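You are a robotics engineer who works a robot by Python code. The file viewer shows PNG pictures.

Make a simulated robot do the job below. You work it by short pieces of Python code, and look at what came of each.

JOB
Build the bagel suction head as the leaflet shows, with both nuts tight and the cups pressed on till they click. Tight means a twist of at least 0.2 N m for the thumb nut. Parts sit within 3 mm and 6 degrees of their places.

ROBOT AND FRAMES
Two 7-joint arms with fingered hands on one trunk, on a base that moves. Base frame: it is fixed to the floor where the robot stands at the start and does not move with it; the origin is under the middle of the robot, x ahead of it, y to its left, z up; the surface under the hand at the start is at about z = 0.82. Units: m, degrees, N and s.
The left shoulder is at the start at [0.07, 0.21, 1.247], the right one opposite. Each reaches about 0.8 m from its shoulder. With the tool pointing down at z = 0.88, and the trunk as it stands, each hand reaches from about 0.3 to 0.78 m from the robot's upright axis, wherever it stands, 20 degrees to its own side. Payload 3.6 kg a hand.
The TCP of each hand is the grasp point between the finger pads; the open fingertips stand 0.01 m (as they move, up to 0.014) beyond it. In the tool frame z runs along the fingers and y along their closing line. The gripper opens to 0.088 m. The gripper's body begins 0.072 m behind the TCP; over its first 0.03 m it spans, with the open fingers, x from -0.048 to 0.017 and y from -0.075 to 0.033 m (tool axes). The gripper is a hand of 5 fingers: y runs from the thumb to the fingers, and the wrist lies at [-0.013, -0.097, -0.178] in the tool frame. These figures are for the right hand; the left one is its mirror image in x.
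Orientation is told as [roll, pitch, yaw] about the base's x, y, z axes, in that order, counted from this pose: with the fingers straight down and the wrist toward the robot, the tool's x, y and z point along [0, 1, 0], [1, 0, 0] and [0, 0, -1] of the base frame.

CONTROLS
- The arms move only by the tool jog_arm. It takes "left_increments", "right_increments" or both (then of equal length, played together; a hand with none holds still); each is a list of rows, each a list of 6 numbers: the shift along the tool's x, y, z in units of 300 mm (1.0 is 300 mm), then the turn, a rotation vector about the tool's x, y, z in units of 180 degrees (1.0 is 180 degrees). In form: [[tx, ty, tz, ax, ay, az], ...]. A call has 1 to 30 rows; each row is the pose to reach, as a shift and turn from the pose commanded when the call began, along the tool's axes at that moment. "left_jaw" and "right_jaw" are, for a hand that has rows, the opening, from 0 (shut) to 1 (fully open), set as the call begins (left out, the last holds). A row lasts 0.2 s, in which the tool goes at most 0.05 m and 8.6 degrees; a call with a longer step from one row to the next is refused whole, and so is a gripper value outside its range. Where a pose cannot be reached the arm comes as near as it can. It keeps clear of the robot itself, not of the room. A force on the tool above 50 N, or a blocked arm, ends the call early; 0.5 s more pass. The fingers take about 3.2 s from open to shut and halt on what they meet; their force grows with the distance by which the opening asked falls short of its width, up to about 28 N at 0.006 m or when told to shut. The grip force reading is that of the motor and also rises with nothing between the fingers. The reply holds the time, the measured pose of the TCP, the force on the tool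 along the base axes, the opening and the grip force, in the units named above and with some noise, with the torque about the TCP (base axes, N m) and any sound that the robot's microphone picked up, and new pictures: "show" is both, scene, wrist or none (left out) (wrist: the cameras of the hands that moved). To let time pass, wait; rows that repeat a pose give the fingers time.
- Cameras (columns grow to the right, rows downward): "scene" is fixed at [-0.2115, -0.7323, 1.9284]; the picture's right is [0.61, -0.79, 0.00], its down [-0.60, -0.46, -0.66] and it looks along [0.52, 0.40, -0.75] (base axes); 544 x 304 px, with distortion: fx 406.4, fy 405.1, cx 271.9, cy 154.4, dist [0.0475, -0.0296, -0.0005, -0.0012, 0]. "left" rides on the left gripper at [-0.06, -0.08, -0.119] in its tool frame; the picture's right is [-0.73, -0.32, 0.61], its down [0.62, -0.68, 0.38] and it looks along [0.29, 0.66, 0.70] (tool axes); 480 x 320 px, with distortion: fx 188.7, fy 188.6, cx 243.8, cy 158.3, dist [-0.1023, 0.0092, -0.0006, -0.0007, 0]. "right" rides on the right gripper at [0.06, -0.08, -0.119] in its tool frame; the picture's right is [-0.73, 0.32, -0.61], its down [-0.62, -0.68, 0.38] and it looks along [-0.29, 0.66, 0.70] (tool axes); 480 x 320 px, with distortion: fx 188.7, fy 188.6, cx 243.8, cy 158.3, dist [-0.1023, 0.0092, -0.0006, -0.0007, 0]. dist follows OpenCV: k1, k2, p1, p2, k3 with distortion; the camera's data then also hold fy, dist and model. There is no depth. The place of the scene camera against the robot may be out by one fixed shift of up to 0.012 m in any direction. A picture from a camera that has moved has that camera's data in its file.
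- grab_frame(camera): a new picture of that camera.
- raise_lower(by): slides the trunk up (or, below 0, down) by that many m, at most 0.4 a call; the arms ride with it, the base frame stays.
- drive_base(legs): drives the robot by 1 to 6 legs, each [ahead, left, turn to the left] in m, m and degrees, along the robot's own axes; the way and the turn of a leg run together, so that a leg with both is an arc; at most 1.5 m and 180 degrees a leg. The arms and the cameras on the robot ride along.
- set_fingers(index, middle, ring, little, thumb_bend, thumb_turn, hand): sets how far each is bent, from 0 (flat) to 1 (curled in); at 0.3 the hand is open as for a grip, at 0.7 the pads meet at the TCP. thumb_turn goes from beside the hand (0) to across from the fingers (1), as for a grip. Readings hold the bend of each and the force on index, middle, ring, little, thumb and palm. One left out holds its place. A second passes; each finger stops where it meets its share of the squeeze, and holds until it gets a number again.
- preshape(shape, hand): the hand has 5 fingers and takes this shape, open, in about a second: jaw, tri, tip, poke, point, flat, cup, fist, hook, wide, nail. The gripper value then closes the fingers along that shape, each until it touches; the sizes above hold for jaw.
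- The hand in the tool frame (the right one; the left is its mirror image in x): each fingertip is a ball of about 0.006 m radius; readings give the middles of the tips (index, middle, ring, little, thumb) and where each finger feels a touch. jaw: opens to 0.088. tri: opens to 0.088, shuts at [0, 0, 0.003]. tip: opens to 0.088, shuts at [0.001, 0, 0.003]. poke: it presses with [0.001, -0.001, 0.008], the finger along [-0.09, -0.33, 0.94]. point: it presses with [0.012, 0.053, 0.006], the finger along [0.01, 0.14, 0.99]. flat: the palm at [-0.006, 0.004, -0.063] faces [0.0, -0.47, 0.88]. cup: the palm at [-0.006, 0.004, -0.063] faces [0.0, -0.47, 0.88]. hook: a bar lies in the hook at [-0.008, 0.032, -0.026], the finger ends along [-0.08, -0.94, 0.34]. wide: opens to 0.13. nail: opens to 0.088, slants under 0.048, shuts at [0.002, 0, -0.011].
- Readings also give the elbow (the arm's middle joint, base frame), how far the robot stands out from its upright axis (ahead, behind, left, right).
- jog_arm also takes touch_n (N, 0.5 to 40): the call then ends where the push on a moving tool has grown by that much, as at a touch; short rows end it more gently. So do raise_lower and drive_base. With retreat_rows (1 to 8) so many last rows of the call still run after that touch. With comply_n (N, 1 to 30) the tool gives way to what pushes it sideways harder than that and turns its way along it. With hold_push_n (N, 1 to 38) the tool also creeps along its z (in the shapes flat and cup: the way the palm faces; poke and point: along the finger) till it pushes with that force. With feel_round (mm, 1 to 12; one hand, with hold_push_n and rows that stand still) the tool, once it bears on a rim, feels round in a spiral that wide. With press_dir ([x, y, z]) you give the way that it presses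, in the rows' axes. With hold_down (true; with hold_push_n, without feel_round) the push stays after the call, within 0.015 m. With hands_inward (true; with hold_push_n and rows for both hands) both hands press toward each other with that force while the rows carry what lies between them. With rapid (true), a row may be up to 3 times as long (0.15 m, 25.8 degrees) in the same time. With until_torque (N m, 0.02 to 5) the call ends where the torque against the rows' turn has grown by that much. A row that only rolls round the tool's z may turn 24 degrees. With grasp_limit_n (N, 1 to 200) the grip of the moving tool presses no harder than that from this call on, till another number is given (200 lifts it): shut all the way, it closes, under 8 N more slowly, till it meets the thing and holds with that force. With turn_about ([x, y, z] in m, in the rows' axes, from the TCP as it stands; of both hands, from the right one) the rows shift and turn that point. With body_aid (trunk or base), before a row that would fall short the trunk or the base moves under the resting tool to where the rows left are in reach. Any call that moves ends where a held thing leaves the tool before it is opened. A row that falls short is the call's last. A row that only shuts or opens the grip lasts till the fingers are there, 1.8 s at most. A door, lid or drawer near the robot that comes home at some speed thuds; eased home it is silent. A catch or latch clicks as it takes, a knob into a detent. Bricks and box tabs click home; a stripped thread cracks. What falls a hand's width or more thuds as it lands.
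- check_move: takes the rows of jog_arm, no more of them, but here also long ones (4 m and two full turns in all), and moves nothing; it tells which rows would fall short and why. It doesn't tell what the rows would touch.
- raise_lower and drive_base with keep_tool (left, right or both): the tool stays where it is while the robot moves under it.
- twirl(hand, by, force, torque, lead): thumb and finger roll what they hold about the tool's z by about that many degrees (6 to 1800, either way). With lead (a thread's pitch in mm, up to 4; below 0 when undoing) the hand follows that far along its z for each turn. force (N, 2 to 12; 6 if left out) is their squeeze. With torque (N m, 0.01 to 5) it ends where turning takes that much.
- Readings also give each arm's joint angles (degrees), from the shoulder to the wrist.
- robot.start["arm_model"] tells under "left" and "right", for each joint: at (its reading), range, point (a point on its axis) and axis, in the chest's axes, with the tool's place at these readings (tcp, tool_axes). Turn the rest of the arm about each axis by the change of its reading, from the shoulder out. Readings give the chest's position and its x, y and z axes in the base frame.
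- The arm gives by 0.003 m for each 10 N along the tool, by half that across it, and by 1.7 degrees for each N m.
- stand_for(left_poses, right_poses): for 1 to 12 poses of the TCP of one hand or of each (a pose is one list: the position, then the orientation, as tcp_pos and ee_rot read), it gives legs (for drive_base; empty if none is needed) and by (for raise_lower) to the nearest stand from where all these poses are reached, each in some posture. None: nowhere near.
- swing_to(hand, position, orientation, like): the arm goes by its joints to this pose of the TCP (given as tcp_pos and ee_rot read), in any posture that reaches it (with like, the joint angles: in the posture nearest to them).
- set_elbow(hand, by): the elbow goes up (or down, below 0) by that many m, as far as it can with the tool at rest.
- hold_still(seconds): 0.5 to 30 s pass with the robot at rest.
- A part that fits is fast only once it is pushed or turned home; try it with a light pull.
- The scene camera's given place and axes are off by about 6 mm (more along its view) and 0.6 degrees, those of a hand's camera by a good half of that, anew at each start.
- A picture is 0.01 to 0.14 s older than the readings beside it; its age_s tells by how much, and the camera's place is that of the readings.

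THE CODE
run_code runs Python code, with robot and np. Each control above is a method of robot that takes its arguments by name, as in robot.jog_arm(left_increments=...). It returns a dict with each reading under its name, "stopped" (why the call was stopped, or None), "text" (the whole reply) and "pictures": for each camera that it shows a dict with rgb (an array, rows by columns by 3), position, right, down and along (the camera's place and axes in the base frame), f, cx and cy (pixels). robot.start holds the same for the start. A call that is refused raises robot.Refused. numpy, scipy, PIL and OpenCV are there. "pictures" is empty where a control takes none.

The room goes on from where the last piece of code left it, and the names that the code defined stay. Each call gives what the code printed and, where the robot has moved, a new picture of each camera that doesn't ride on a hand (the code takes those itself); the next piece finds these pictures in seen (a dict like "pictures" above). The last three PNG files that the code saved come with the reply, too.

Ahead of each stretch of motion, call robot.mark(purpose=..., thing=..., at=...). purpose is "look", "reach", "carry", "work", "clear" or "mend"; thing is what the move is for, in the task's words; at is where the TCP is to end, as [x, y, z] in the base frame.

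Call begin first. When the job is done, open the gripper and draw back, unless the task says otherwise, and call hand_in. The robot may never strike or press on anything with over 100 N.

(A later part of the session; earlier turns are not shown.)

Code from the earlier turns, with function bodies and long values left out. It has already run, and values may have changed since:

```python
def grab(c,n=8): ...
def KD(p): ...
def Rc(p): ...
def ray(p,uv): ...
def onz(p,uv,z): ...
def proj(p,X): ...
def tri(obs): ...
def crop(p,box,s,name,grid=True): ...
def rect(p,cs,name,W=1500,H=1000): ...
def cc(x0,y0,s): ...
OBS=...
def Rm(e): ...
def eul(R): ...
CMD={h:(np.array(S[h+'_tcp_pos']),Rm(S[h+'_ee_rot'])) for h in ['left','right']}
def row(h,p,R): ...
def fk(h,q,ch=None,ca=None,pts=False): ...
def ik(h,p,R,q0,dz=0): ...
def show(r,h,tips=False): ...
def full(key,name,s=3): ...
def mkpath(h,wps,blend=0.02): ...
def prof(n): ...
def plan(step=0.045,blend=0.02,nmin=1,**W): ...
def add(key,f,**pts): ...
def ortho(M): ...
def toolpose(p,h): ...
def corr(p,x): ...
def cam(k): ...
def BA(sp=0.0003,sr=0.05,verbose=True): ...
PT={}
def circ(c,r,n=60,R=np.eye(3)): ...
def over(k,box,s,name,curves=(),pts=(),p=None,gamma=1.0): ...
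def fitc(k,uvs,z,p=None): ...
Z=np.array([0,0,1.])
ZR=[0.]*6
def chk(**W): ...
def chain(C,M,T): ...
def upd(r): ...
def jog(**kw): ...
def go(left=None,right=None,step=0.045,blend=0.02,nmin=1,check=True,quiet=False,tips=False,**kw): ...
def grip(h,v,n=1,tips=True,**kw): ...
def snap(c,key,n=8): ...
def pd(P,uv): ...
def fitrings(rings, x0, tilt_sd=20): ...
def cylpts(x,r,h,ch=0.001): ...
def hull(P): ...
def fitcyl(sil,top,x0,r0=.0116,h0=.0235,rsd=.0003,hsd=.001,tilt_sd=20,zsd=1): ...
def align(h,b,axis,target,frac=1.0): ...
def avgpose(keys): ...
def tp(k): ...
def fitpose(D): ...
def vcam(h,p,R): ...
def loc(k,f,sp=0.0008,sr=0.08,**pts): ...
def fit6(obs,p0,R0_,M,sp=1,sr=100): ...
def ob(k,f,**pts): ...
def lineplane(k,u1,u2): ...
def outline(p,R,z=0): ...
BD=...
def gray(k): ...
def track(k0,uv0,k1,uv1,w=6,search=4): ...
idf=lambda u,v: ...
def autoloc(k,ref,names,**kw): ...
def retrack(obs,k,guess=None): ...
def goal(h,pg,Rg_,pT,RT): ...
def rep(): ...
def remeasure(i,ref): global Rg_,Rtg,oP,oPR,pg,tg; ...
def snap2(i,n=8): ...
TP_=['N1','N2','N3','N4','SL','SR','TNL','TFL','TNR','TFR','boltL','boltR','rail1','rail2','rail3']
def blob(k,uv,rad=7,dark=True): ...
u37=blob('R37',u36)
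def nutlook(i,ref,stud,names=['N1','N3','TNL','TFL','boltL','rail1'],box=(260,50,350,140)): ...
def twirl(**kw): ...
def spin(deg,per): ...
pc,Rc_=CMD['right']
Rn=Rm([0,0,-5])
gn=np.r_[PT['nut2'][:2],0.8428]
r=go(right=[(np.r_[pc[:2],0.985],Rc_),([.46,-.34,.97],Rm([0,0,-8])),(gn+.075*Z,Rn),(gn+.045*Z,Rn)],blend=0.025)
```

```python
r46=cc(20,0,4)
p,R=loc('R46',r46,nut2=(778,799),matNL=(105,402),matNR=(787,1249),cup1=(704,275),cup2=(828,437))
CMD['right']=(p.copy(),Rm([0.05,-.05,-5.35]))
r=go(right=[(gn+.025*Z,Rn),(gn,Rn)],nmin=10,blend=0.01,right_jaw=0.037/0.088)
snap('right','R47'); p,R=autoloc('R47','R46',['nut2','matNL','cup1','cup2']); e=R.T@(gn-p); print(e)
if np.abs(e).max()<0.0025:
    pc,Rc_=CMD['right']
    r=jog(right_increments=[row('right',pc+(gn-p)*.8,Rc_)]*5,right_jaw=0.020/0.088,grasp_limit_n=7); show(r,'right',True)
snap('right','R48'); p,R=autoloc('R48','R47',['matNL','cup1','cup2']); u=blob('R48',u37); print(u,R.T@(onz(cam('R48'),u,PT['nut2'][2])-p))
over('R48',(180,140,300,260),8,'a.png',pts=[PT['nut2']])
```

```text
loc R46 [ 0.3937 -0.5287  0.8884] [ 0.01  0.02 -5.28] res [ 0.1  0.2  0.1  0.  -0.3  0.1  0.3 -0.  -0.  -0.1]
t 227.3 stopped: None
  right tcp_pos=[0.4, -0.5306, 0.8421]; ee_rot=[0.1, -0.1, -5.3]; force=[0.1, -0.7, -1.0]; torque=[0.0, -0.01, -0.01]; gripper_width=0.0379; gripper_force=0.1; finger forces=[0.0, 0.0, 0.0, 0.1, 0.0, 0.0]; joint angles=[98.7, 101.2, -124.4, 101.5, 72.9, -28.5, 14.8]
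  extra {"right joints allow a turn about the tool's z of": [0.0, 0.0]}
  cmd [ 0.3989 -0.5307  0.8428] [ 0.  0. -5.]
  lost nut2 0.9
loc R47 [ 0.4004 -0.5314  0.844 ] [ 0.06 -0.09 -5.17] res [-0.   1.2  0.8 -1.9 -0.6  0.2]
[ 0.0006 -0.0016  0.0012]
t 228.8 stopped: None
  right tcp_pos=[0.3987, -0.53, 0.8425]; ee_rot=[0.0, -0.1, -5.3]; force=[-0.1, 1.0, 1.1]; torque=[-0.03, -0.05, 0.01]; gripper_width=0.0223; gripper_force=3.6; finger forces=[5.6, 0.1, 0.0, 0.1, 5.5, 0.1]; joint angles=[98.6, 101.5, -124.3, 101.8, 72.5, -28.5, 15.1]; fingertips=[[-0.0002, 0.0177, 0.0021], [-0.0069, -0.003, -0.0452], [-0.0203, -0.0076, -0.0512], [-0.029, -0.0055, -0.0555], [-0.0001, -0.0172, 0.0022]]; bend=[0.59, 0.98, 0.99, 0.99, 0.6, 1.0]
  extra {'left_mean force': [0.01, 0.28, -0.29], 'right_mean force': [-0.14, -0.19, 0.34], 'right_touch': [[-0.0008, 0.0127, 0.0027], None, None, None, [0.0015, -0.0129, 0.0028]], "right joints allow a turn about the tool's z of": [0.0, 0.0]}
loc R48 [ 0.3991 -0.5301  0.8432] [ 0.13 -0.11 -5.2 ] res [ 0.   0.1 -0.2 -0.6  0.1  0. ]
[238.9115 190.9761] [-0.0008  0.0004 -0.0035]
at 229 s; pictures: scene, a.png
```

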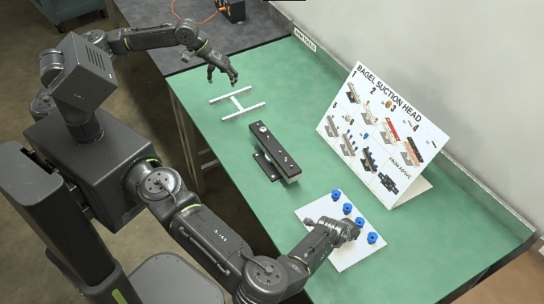

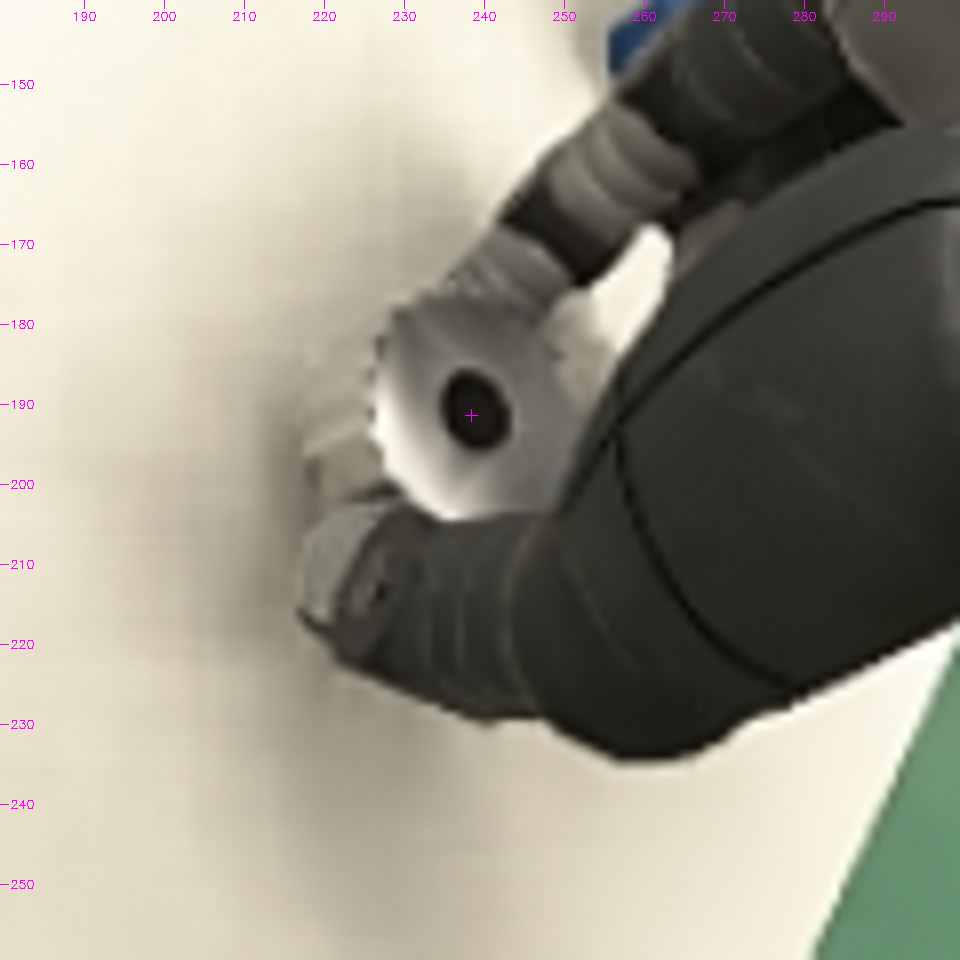

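```python
Rn=Rm([0,0,0]); T=PT['SR']+(0.007+0.015)*Z+np.array([0.0005,0,0])
robot.mark(purpose='carry',thing='second thumb nut onto the right stud',at=(T-.018*Z).tolist())
pc,Rc_=CMD['right']
r=go(right=[(np.r_[pc[:2],0.89],Rc_),([.455,-.37,.972],Rn),(np.r_[T[:2],0.975],Rn),(T,Rn)],blend=0.025,tips=True)
snap2(49); autoloc('L49','L34',['boltL','boltR','TFL','bodyNL'])
over('R49',(20,0,360,320),4,'a.png',pts=[PT[n] for n in TP_],gamma=.8)
over('L49',(280,0,370,90),10,'b.png',pts=[PT[n] for n in TP_],gamma=.8)
print(tp('R49')[0])
```

```text
t 231.8 stopped: None
  right tcp_pos=[0.5019, -0.252, 0.9493]; ee_rot=[-0.1, -0.1, 0.0]; force=[0.2, 0.1, -1.1]; torque=[0.03, -0.02, 0.0]; gripper_width=0.0234; gripper_force=3.6; finger forces=[2.8, 0.0, 0.0, 0.1, 2.7, 0.0]; joint angles=[100.1, 67.0, -109.7, 123.0, 52.8, -60.9, 67.9]; fingertips=[[0.0002, 0.0175, 0.0021], [-0.0073, -0.0028, -0.0452], [-0.0207, -0.0046, -0.0515], [-0.0313, -0.0052, -0.0566], [-0.0001, -0.0172, 0.0022]]; bend=[0.59, 0.98, 1.0, 1.0, 0.6, 1.0]
  extra {'right_touch': [[-0.0012, 0.014, 0.0032], None, None, None, [0.0008, -0.0131, 0.0029]], "right joints allow a turn about the tool's z of": [90.0, -130.0]}
  cmd [ 0.4988 -0.2525  0.9511] [ 0.  0. -0.]
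loc L49 [0.5646 0.0717 1.0368] [ -0.01  -0.3  -61.64] res [-0.  -0.1  0.  -0.1 -0.1  0.1 -0.2  0.2]
[ 0.4997 -0.2514  0.9482]
at 232 s; pictures: scene, a.png, b.png
```

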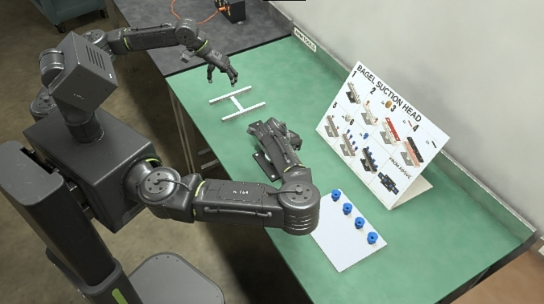

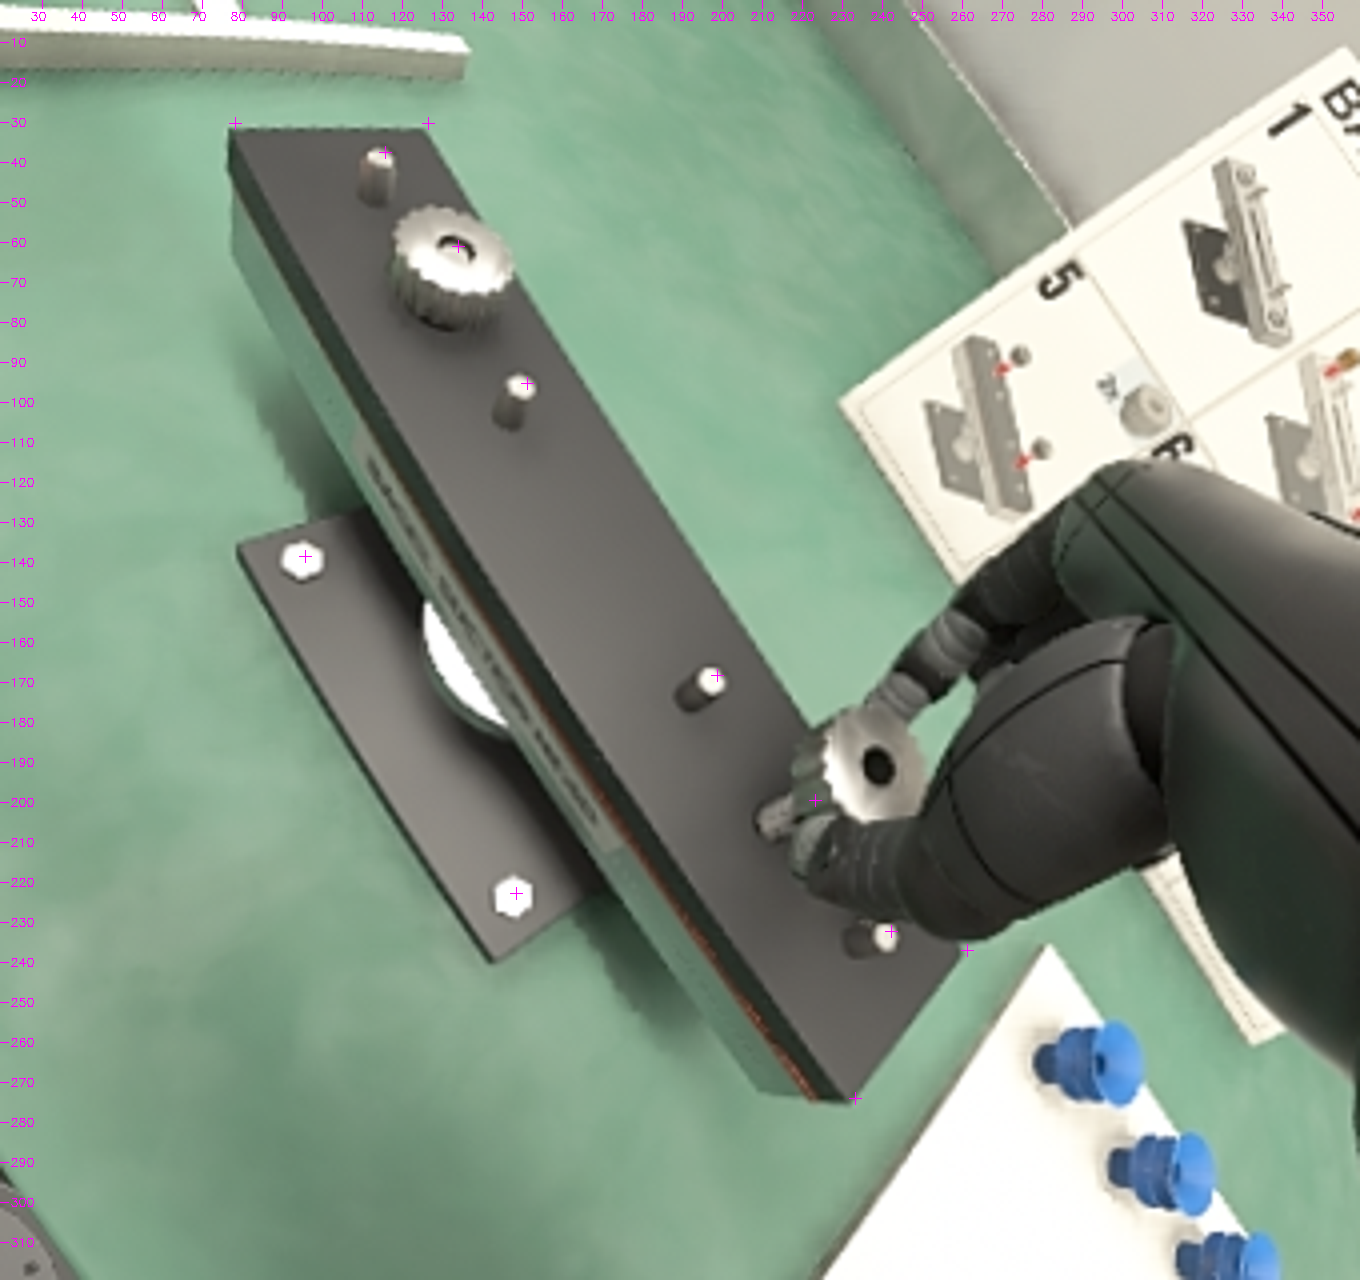

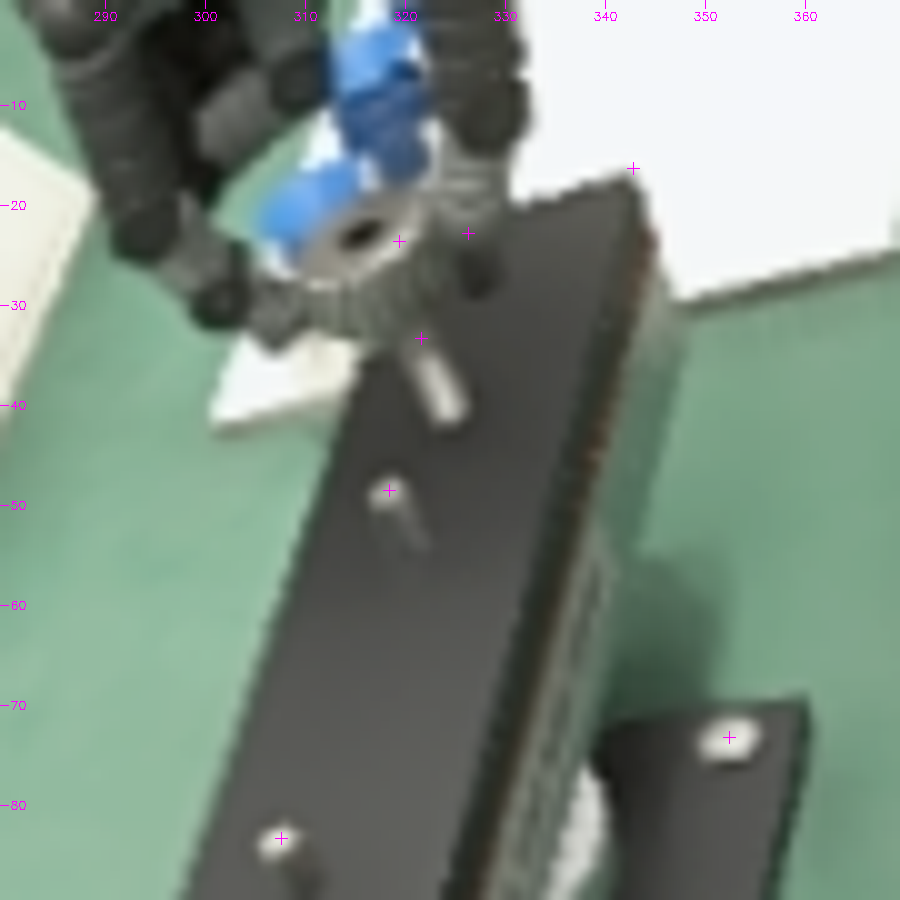

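```python
add('R49',r46,N1=(380,156),N2=(521,387),N3=(712,680),N4=(886,936),boltL=(302,560),boltR=(513,897),TNR=(851,1104),TFR=(964,955),TNL=(230,128),TFL=(424,128),matFL=(1049,943))
BA(0.0008,0.08,False)
B=fitpose(BD); RB=Rm([0,0,B[2]]); zb=PT['pockL'][2]; Bc=np.r_[B[:2],zb]
for n in['N1','N2','N3','N4','SL','SR','TNL','TFL','TNR','TFR']: print(n,PT[n],RB.T@(PT[n]-Bc),[(k,round(float(np.linalg.norm(proj(cam(k),PT[n])[0]-uv)),1)) for k,uv in OBS[n]])
autoloc('L49','L34',['boltL','boltR','TFL','bodyNL','N3'])
u=blob('R49',u37); uL=blob('L49',cc(280,0,10)(360,235),4)
X,e=tri([(cam('R49'),u),(cam('L49'),uL)]); p,R=tp('R49'); print(u,X,e,p,R.T@(X-p),X-PT['SR'])
X2=onz(cam('R49'),u,p[2]+0.0033); print(X2-PT['SR'])
```

```text
right [4.1543 1.9179 0.7669] [ 0.259  -0.0623 -0.0222] sd [0.436  0.3825 0.8898]
left [-2.5223 -3.3066  6.5457] [-0.0106 -0.0954  0.0286] sd [0.4287 0.4108 0.9718]
scene [ 1.1494  0.9614 -3.9113] [-0.2616  0.2142  0.0037] sd [4.6    4.2584 2.6275]
rms 0.4613980343497743
[  0.5267  -0.1833 -22.1955] [ 0.3 -0.3  0.6 -0.3 -0.2 -0.  -0.3  0.4 -0.1  0.3  0.1 -0.1 -0.4  0.   0.1 -0.1 -0.   0.4 -0.  -0.2]
N1 [ 0.5669 -0.0812  0.9248] [ 0.1097 -0.0013 -0.0284] [('L34', 0.2), ('R37', 0.1), ('R49', 0.1)]
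N2 [ 0.5406 -0.1463  0.9248] [ 0.0395 -0.0011 -0.0284] [('L34', 0.5), ('R37', 0.2), ('R49', 0.1)]
N3 [ 0.5111 -0.2201  0.9248] [-0.04   -0.0005 -0.0285] [('L34', 0.1), ('L32', 0.2), ('R33', 0.2), ('R37', 0.0), ('R49', 0.1)]
N4 [ 0.485  -0.2849  0.9247] [-0.1098 -0.0002 -0.0283] [('L32', 0.0), ('R33', 0.2), ('R49', 0.1)]
SL [ 0.555  -0.1135  0.929 ] [ 0.0753 -0.0001 -0.0326] [('L34', 0.2), ('L32', 0.1), ('R24', 0.3)]
SR [ 0.4983 -0.2525  0.9291] [-0.0748 -0.0002 -0.0327] [('L34', 0.3), ('L32', 0.2), ('R33', 0.1), ('R24', 0.2)]
TNL [ 0.5539 -0.049   0.9121] [ 0.1346 -0.0255 -0.0157] [('L34', 0.4), ('R33', 0.2), ('R37', 0.2), ('R49', 0.1)]
TFL [ 0.5996 -0.0672  0.9122] [ 0.135   0.0237 -0.0158] [('L34', 0.3), ('R37', 0.2), ('R49', 0.1)]
TNR [ 0.4531 -0.2988  0.9122] [-0.1348 -0.0245 -0.0158] [('L32', 0.1), ('R33', 0.2), ('R49', 0.1)]
TFR [ 0.4983 -0.3171  0.9121] [-0.1346  0.0243 -0.0157] [('L32', 0.2), ('R33', 0.4), ('R49', 0.1)]
loc L49 [0.5645 0.0717 1.0369] [ -0.01  -0.3  -61.64] res [-0.  -0.  -0.  -0.  -0.   0.1 -0.2  0.2  0.  -0.2]
[239.215  191.2098] [ 0.5004 -0.2522  0.9537] [0.0, 0.0] [ 0.5007 -0.2516  0.949 ] [-0.0006 -0.0003 -0.0046] [0.0022 0.0003 0.0246]
[ 0.0031 -0.0004  0.0233]
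at 232 s; pictures: none, as the robot has not moved
```

```python
NR_=['N1','N2','N3','TNR','TNL','boltL','boltR']
pc,Rc_=CMD['right']; d=np.array([-0.0025,-0.0002,0])
r=go(right=[(pc+d-.0025*Z,Rc_)],nmin=2,quiet=True)
snap('right','R50'); p,R=autoloc('R50','R49',NR_); X2=onz(cam('R50'),blob('R50',u37),p[2]+0.0038); d=PT['SR']-X2; print(d); d[2]=0
assert np.linalg.norm(d)<0.002
pc,Rc_=CMD['right']; d*=0.8
r=go(right=[(pc+d-.001*Z,Rc_),(pc+d-.018*Z,Rc_)],step=0.0025,blend=0.0005,touch_n=2,tips=True)
X,p=nutlook(51,'R50','SR',NR_,(280,0,370,90))
```

```text
loc R50 [ 0.4993 -0.2519  0.9472] [ 0.07 -0.1   0.02] res [-0.1  0.1 -0.1  0.1  0.   0.   0.  -0.1  0.1  0.   0.   0.1 -0.  -0. ]
[-0.0013  0.0006 -0.0219]
t 234.9 stopped: stopped in row 6 (right hand): the force on the tool changed by as much as was asked; the commanded pose now lies on the row's line, as far along as the tool got
  right tcp_pos=[0.4963, -0.2509, 0.9409]; ee_rot=[-0.1, -0.1, 0.0]; force=[0.5, 0.6, -0.8]; torque=[-0.01, 0.0, 0.0]; gripper_width=0.0241; gripper_force=3.3; finger forces=[3.1, 0.0, 0.0, 0.0, 3.0, 0.0]; joint angles=[98.7, 67.3, -109.9, 123.6, 51.0, -60.5, 69.0]; fingertips=[[0.0, 0.0168, 0.0023], [-0.0071, -0.0032, -0.0448], [-0.021, -0.0054, -0.0509], [-0.0306, -0.0049, -0.056], [-0.0009, -0.018, 0.002]]; bend=[0.59, 0.97, 0.99, 1.0, 0.59, 1.0]
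  extra {'right_touch': [[-0.0008, 0.0131, 0.0033], None, None, None, [0.0, -0.013, 0.0018]], "right joints allow a turn about the tool's z of": [100.0, -130.0], 'stopped in row 6 (right hand)': "the force on the tool changed by as much as was asked; the commanded pose now lies on the row's line, as far along as the tool got"}
  cmd [ 0.4953 -0.2523  0.9411] [0. 0. 0.]
loc L51 [0.5646 0.0717 1.0367] [ -0.    -0.29 -61.64] res [-0.   0.   0.  -0.1  0.   0.1 -0.2  0.2]
loc R51 [ 0.4971 -0.2513  0.9406] [ 0.07 -0.02  0.05] res [ 0.1  0.  -0.1  0.  -0.1  0.  -0.2  0.1  0.  -0.1  0.2 -0.1  0.1 -0.1]
hole [240.1382 191.6278] [319.5075  25.0834] [ 0.4962 -0.2522  0.9462] [0.1, 0.1] in tool [-0.001  -0.0009 -0.0056] from stud [-0.002   0.0003  0.0171]
at 235 s; pictures: scene, a.png, b.png
```

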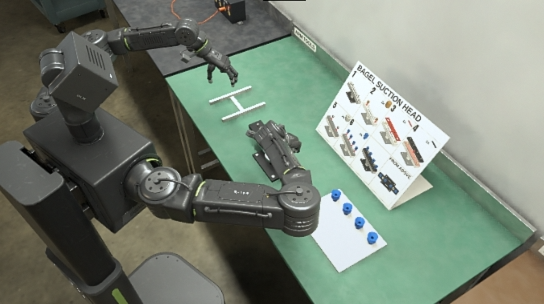

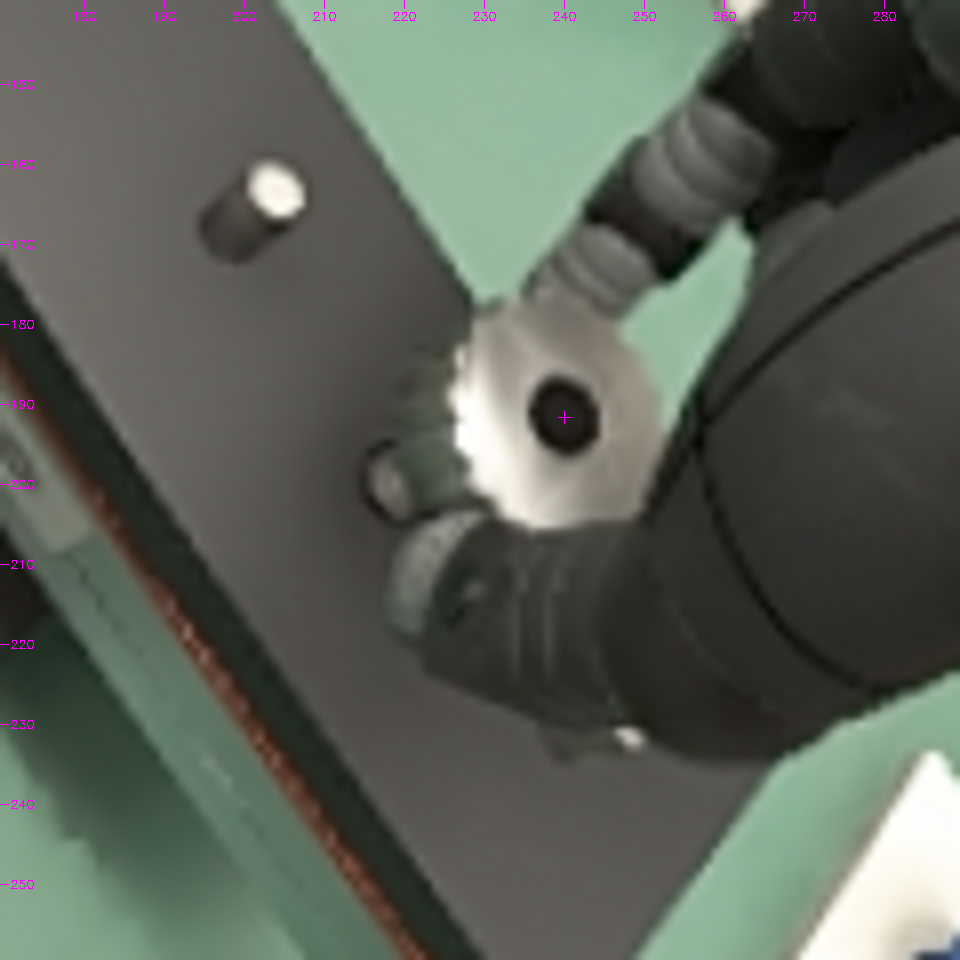

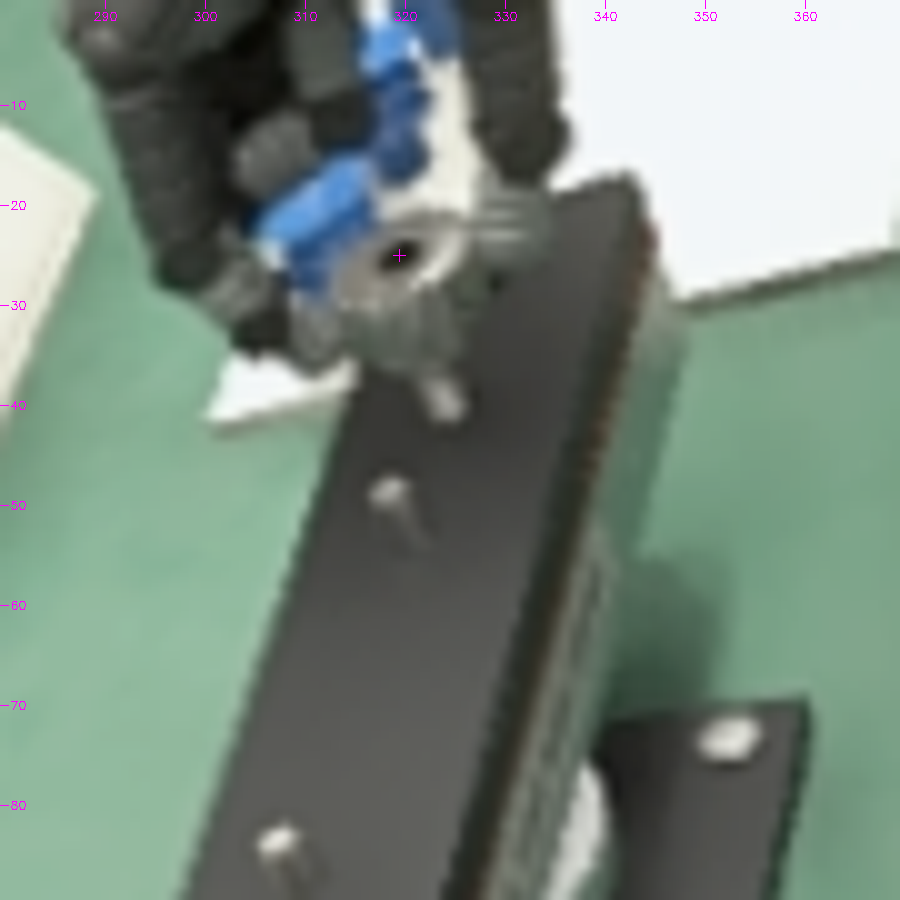

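```python
pc,Rc_=CMD['right']; d=np.array([0.0016,-0.0002,0])
r=go(right=[(pc+d+.0008*Z,Rc_),(pc+d-.014*Z,Rc_)],step=0.0018,blend=0.0003,touch_n=2,tips=True)
X,p=nutlook(52,'R51','SR',NR_,(280,0,370,90))
```

```text
t 237.8 stopped: stopped in row 12 (right hand): the force on the tool changed by as much as was asked; the commanded pose now lies on the row's line, as far along as the tool got
  right tcp_pos=[0.4997, -0.2517, 0.9316]; ee_rot=[-0.1, -0.1, 0.0]; force=[-1.6, -0.1, 0.6]; torque=[0.01, 0.04, -0.03]; gripper_width=0.0242; gripper_force=4.1; finger forces=[2.2, 0.1, 0.0, 0.0, 3.8, 0.0]; joint angles=[97.1, 66.8, -110.1, 122.6, 49.5, -59.4, 69.5]; fingertips=[[0.0, 0.0168, 0.0023], [-0.0071, -0.0032, -0.0448], [-0.0214, -0.0051, -0.0523], [-0.0306, -0.0049, -0.056], [-0.0011, -0.0185, 0.0018]]; bend=[0.6, 0.97, 0.99, 1.0, 0.59, 1.0]
  extra {'right_touch': [[-0.0001, 0.0131, 0.0037], None, None, None, [0.0003, -0.0143, 0.0017]], "right joints allow a turn about the tool's z of": [100.0, -130.0], 'stopped in row 12 (right hand)': "the force on the tool changed by as much as was asked; the commanded pose now lies on the row's line, as far along as the tool got"}
  cmd [ 0.4969 -0.2525  0.9314] [0. 0. 0.]
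loc L52 [0.5644 0.0716 1.0367] [ -0.01  -0.29 -61.65] res [-0.  -0.   0.  -0.1 -0.   0.1 -0.1  0.2]
loc R52 [ 0.4992 -0.2519  0.9304] [ 0.04 -0.01  0.06] res [-0.2 -0.2  0.1 -0.  -0.   0.1  0.2  0.   0.   0.1 -0.1 -0.  -0.   0. ]
hole [239.6063 191.8657] [320.1737  30.5407] [ 0.4984 -0.2529  0.9354] [0.1, 0.1] in tool [-0.001  -0.0007 -0.0051] from stud [ 0.0002 -0.0004  0.0064]
at 238 s; pictures: scene, a.png, b.png
```

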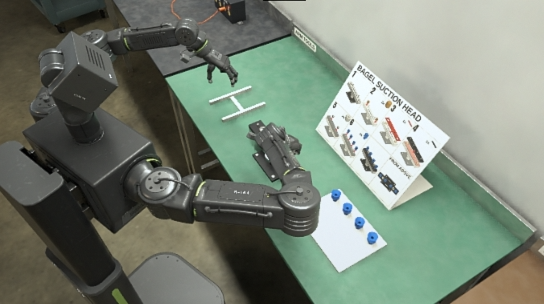

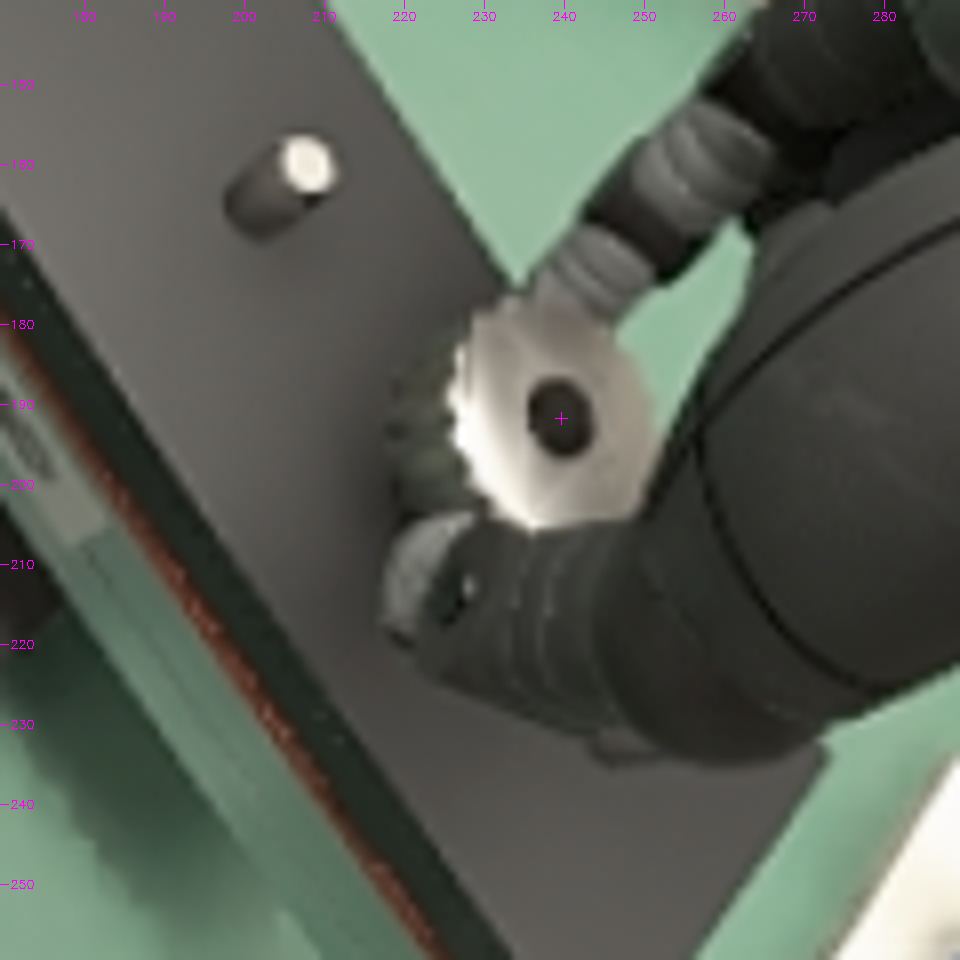

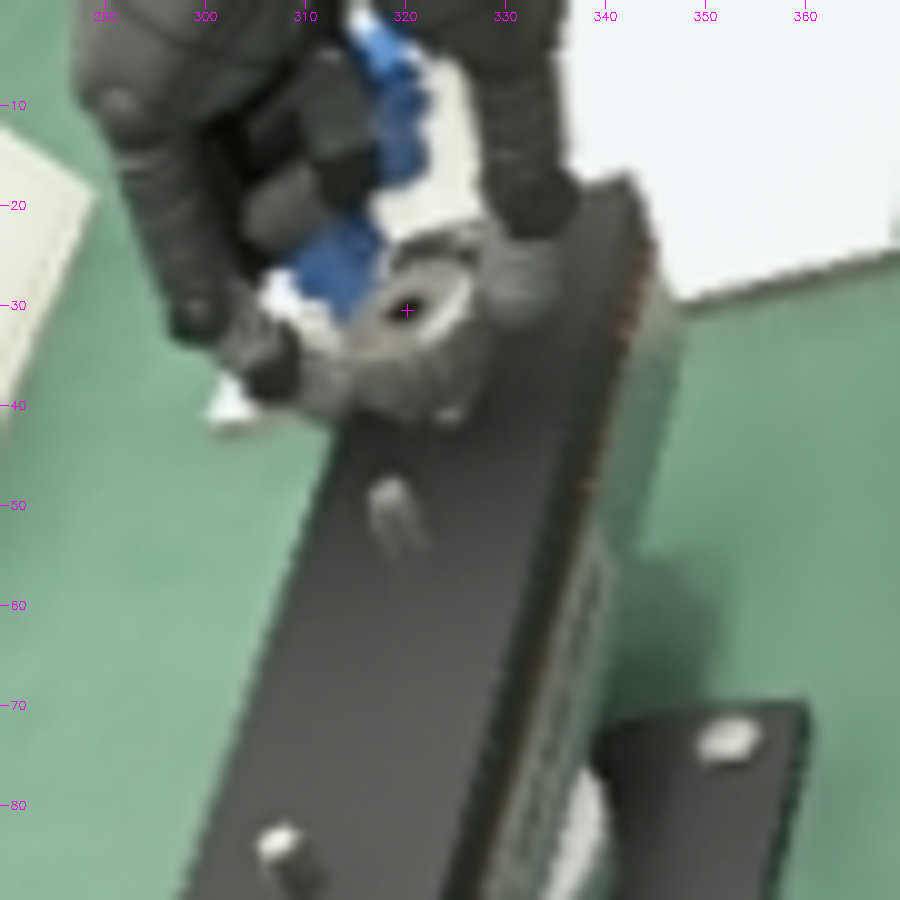

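```python
robot.mark(purpose='work',thing='second thumb nut',at=[*PT['SR'][:2],0.9265])
r=twirl(by=720,force=6,torque=0.08,lead=1.7); print(r['text'].split('chest axes')[1])
X,p=nutlook(53,'R52','SR',NR_,(280,0,370,90))
```

```text
t 275.7 stopped: None
  right tcp_pos=[0.4997, -0.2515, 0.9292]; ee_rot=[-0.1, -0.1, 0.0]; force=[-0.2, -0.5, 1.5]; torque=[0.01, 0.03, 0.02]; gripper_width=0.0257; gripper_force=0.0; finger forces=[0.1, 0.0, 0.1, 0.0, 0.0, 0.1]; joint angles=[96.6, 66.7, -110.2, 122.5, 48.8, -59.1, 69.8]; fingertips=[[0.0078, 0.0202, 0.0041], [-0.0072, -0.002, -0.0383], [-0.0207, -0.0051, -0.0454], [-0.0318, -0.006, -0.052], [-0.0074, -0.0213, 0.0032]]; bend=[0.57, 0.92, 0.94, 0.96, 0.61, 1.0]
  extra {'fingers rolled': 719.0, 'strokes': 19}
: [[1.0, 0.0, -0.003], [0.0, 1.0, 0.0006], [0.003, -0.0006, 1.0]]
fingers rolled: 719.0
strokes: 19
loc L53 [0.5645 0.0717 1.0367] [ -0.01  -0.29 -61.64] res [-0.   0.1  0.  -0.1 -0.1  0.1 -0.1  0.2]
loc R53 [ 0.4995 -0.2519  0.9272] [ 0.01 -0.09  0.06] res [ 0.2  0.1 -0.   0.1  0.1  0.  -0.1 -0.1  0.1  0.  -0.  -0.1 -0.3 -0.1]
hole [239.988  191.8279] [320.9352  31.6966] [ 0.4983 -0.2528  0.9328] [0.2, 0.2] in tool [-0.0009 -0.0011 -0.0055] from stud [ 0.0001 -0.0003  0.0037]
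at 276 s; pictures: scene, a.png, b.png
```

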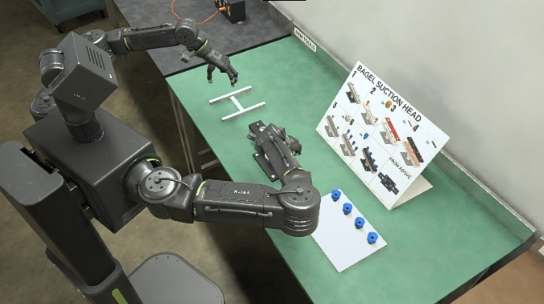

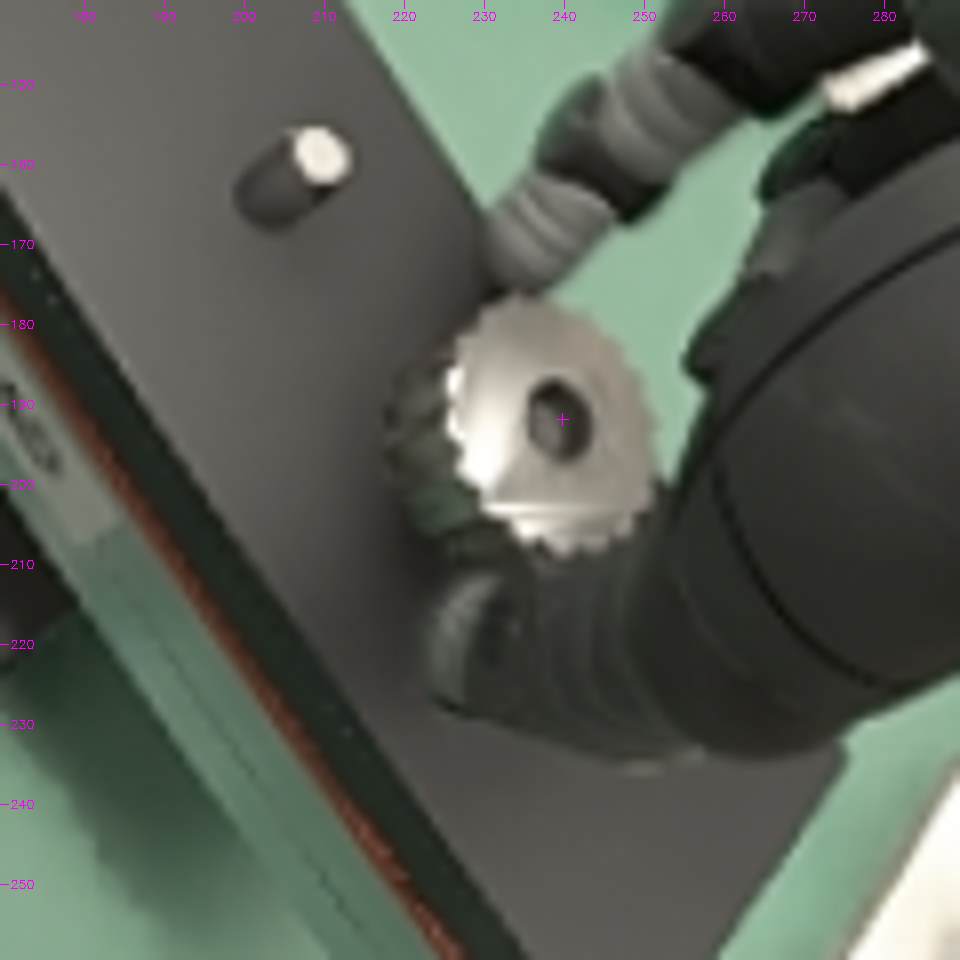

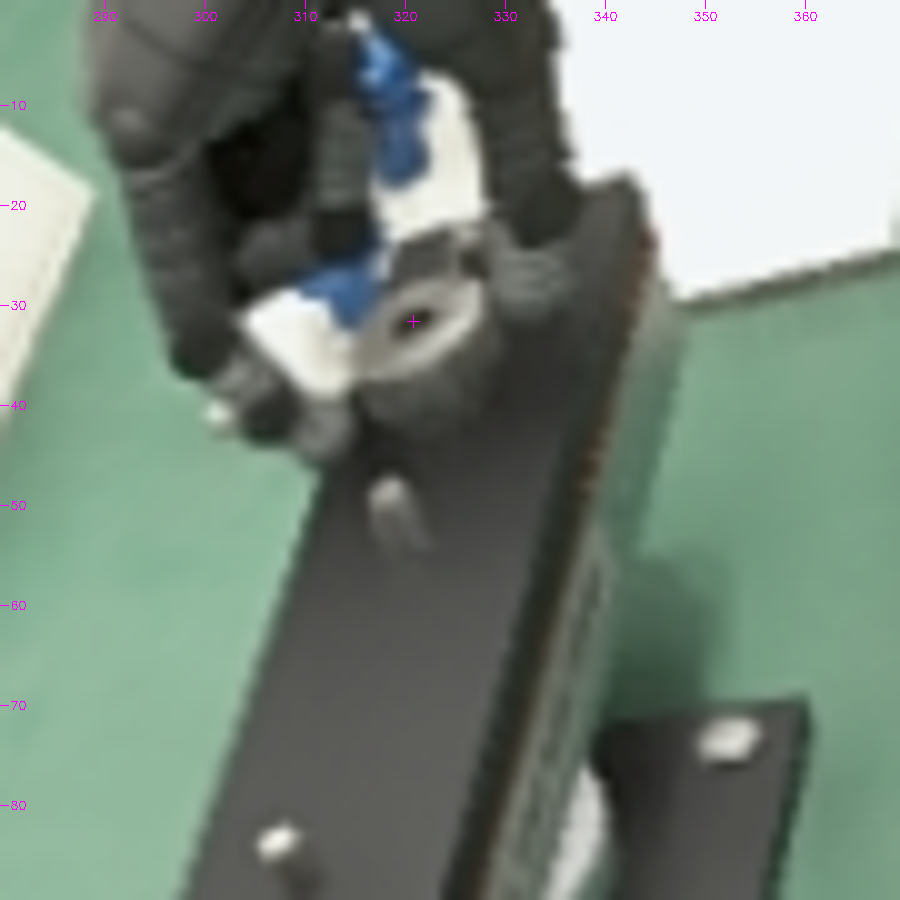

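```python
r=twirl(by=900,force=6,torque=0.08,lead=0.8); print(r['text'].split('chest axes')[1])
X,p=nutlook(54,'R53','SR',NR_,(280,0,370,90))
```

```text
t 298.6 stopped: the twist at the wrist rose to the torque asked for
  right tcp_pos=[0.4993, -0.2516, 0.927]; ee_rot=[-0.1, -0.1, 0.0]; force=[0.1, -0.7, -0.7]; torque=[0.0, 0.01, -0.01]; gripper_width=0.0297; gripper_force=0.0; finger forces=[0.0, 0.1, 0.0, 0.0, 0.1, 0.0]; joint angles=[96.5, 66.7, -110.2, 122.5, 48.7, -59.1, 69.9]; fingertips=[[-0.0003, 0.0208, 0.0032], [-0.0067, -0.0036, -0.0432], [-0.0206, -0.0062, -0.048], [-0.0293, -0.0064, -0.0541], [0.0009, -0.023, 0.0028]]; bend=[0.56, 0.96, 0.96, 0.98, 0.56, 1.0]
  extra {'left_mean force': [-0.01, 0.13, 0.13], 'right_mean force': [-1.39, 0.03, 0.06], 'fingers rolled': 402.0, 'strokes': 10}
: [[1.0, -0.0001, -0.0029], [0.0001, 1.0, 0.0006], [0.0029, -0.0006, 1.0]]
fingers rolled: 402.0
strokes: 10
stopped: the twist at the wrist rose to the torque asked for
loc L54 [0.5645 0.0717 1.0367] [ -0.01  -0.3  -61.64] res [-0.  -0.1  0.  -0.1 -0.   0.1 -0.2  0.2]
loc R54 [ 0.4995 -0.252   0.9265] [ 0.08 -0.09  0.1 ] res [ 0.   0.1  0.1  0.  -0.1 -0.2  0.   0.1  0.  -0.   0.1  0.1 -0.   0.1]
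hole [239.8302 191.5659] [320.8554  32.3463] [ 0.4988 -0.2529  0.9316] [0.1, 0.1] in tool [-0.0009 -0.0006 -0.0051] from stud [ 0.0006 -0.0005  0.0025]
at 299 s; pictures: scene, a.png, b.png
```

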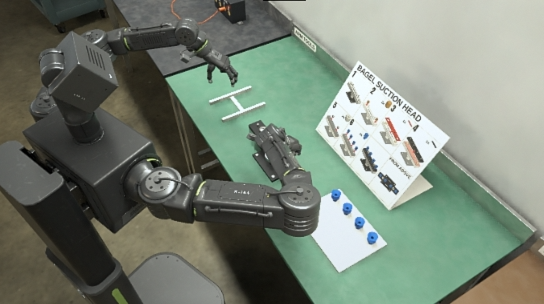

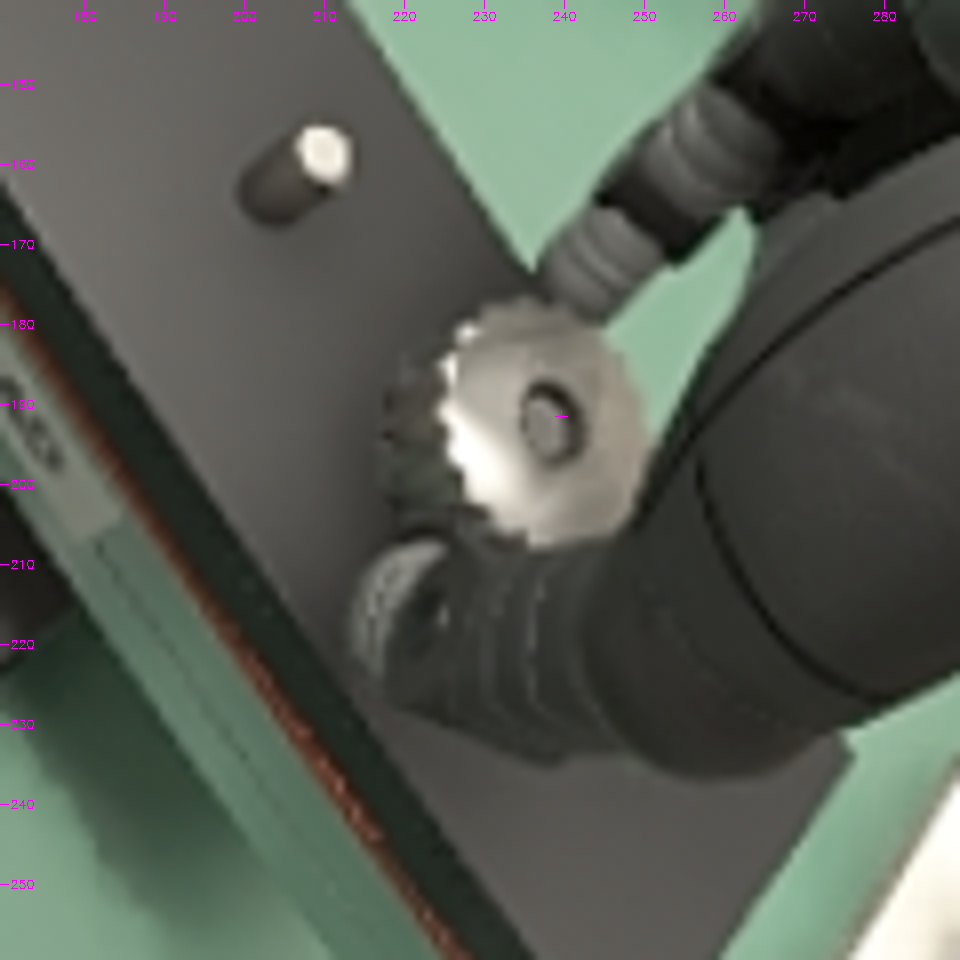

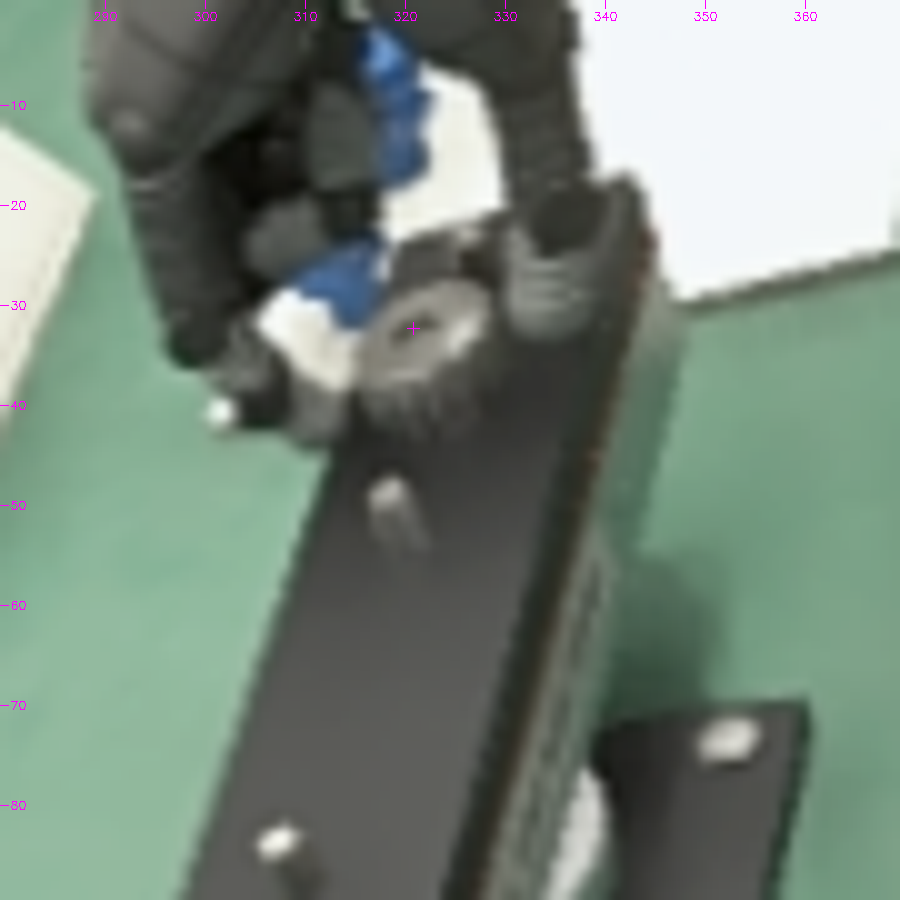

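```python
CMD['right']=(np.array([0.4993,-0.252,0.9266]),Rm([0,0,0])); pc,Rc_=CMD['right']
NR=PT['SR']+np.array([0.0001,-0.0003,0]); Rn=Rm([0,0,12]); gn=np.r_[NR[:2],0.9268]-Rn[:,1]*0.0008
robot.mark(purpose='reach',thing='second thumb nut',at=gn.tolist())
r=go(right=[(pc+.008*Z,Rc_),(gn+.022*Z,Rn)],blend=0.004,right_jaw=0.045/0.088,quiet=True)
upd(robot.preshape(shape='tri',hand='right'))
snap('right','R55'); p,R=autoloc('R55','R49',NR_)
pc,Rc_=CMD['right']; T=pc+(gn-p)
r=go(right=[(T+.016*Z,Rc_),(T,Rc_)],nmin=9,blend=0.003,right_jaw=0.036/0.088)
snap('right','R56'); p,R=autoloc('R56','R55',NR_); e=gn-p; print(R.T@e)
assert np.abs(e).max()<0.003
pc,Rc_=CMD['right']
robot.mark(purpose='work',thing='second thumb nut',at=gn.tolist())
r=jog(right_increments=[row('right',pc+e*.9,Rc_)]*5,right_jaw=0.0133/0.088,grasp_limit_n=22); show(r,'right',True)
snap('right','R57'); over('R57',(170,140,290,260),8,'a.png',gamma=.8)
print(robot.check_move(right_increments=spin(70,2.5))['text'])
```

```text
lost N1 0.9
loc R55 [ 0.4976 -0.2532  0.9482] [ 0.14  0.11 11.95] res [ 0.2 -0.1  0.1  0.1 -0.6  0.1  0.5 -0.2 -0.   0.3  0.1  0.1]
t 304.2 stopped: None
  right tcp_pos=[0.4971, -0.2531, 0.9257]; ee_rot=[0.0, 0.1, 11.9]; force=[-0.3, -0.4, -0.4]; torque=[-0.02, 0.0, -0.01]; gripper_width=0.0359; gripper_force=0.1; finger forces=[0.0, 0.0, 0.0, 0.0, 0.1, 0.0]; joint angles=[96.5, 69.5, -109.8, 120.9, 55.1, -50.9, 53.2]
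  extra {"right joints allow a turn about the tool's z of": [110.0, -120.0]}
  cmd [ 0.4976 -0.2527  0.9274] [ 0.  0. 12.]
loc R56 [ 0.4973 -0.253   0.9264] [ 0.07  0.16 11.93] res [-0.  -0.1 -0.1  0.1 -0.1  0.   0.1  0.   0.2  0.1  0.1  0.   0.  -0. ]
[-0.      0.0003 -0.0004]
t 306.0 stopped: None
  right tcp_pos=[0.4971, -0.2529, 0.9256]; ee_rot=[0.0, 0.1, 12.0]; force=[-1.3, -0.7, 0.1]; torque=[0.01, -0.02, 0.08]; gripper_width=0.0196; gripper_force=22.1; finger forces=[8.8, 9.5, 0.1, 0.0, 19.6, 0.1]; joint angles=[96.5, 69.5, -109.9, 120.8, 55.1, -50.8, 53.1]; fingertips=[[0.0079, 0.0161, 0.0029], [-0.0081, 0.0163, 0.0031], [-0.021, -0.0043, -0.0536], [-0.0297, -0.0061, -0.0584], [-0.0012, -0.0147, 0.0018]]; bend=[0.61, 0.61, 1.0, 1.0, 0.61, 1.0]
  extra {'left_mean force': [0.15, -0.13, -0.06], 'right_mean force': [-1.1, 0.58, -0.08], 'right_touch': [[0.0057, 0.0137, 0.0031], [-0.0078, 0.0133, 0.0029], None, None, [-0.0008, -0.0117, 0.0014]], "right joints allow a turn about the tool's z of": [110.0, -120.0]}
every row is in reach
right fingertips at the last pose, as now bent (base frame): [[0.513, -0.262, 0.924], [0.499, -0.271, 0.924], [0.477, -0.26, 0.981], [0.468, -0.264, 0.986], [0.488, -0.241, 0.925]]
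at 306 s; pictures: scene, a.png
```

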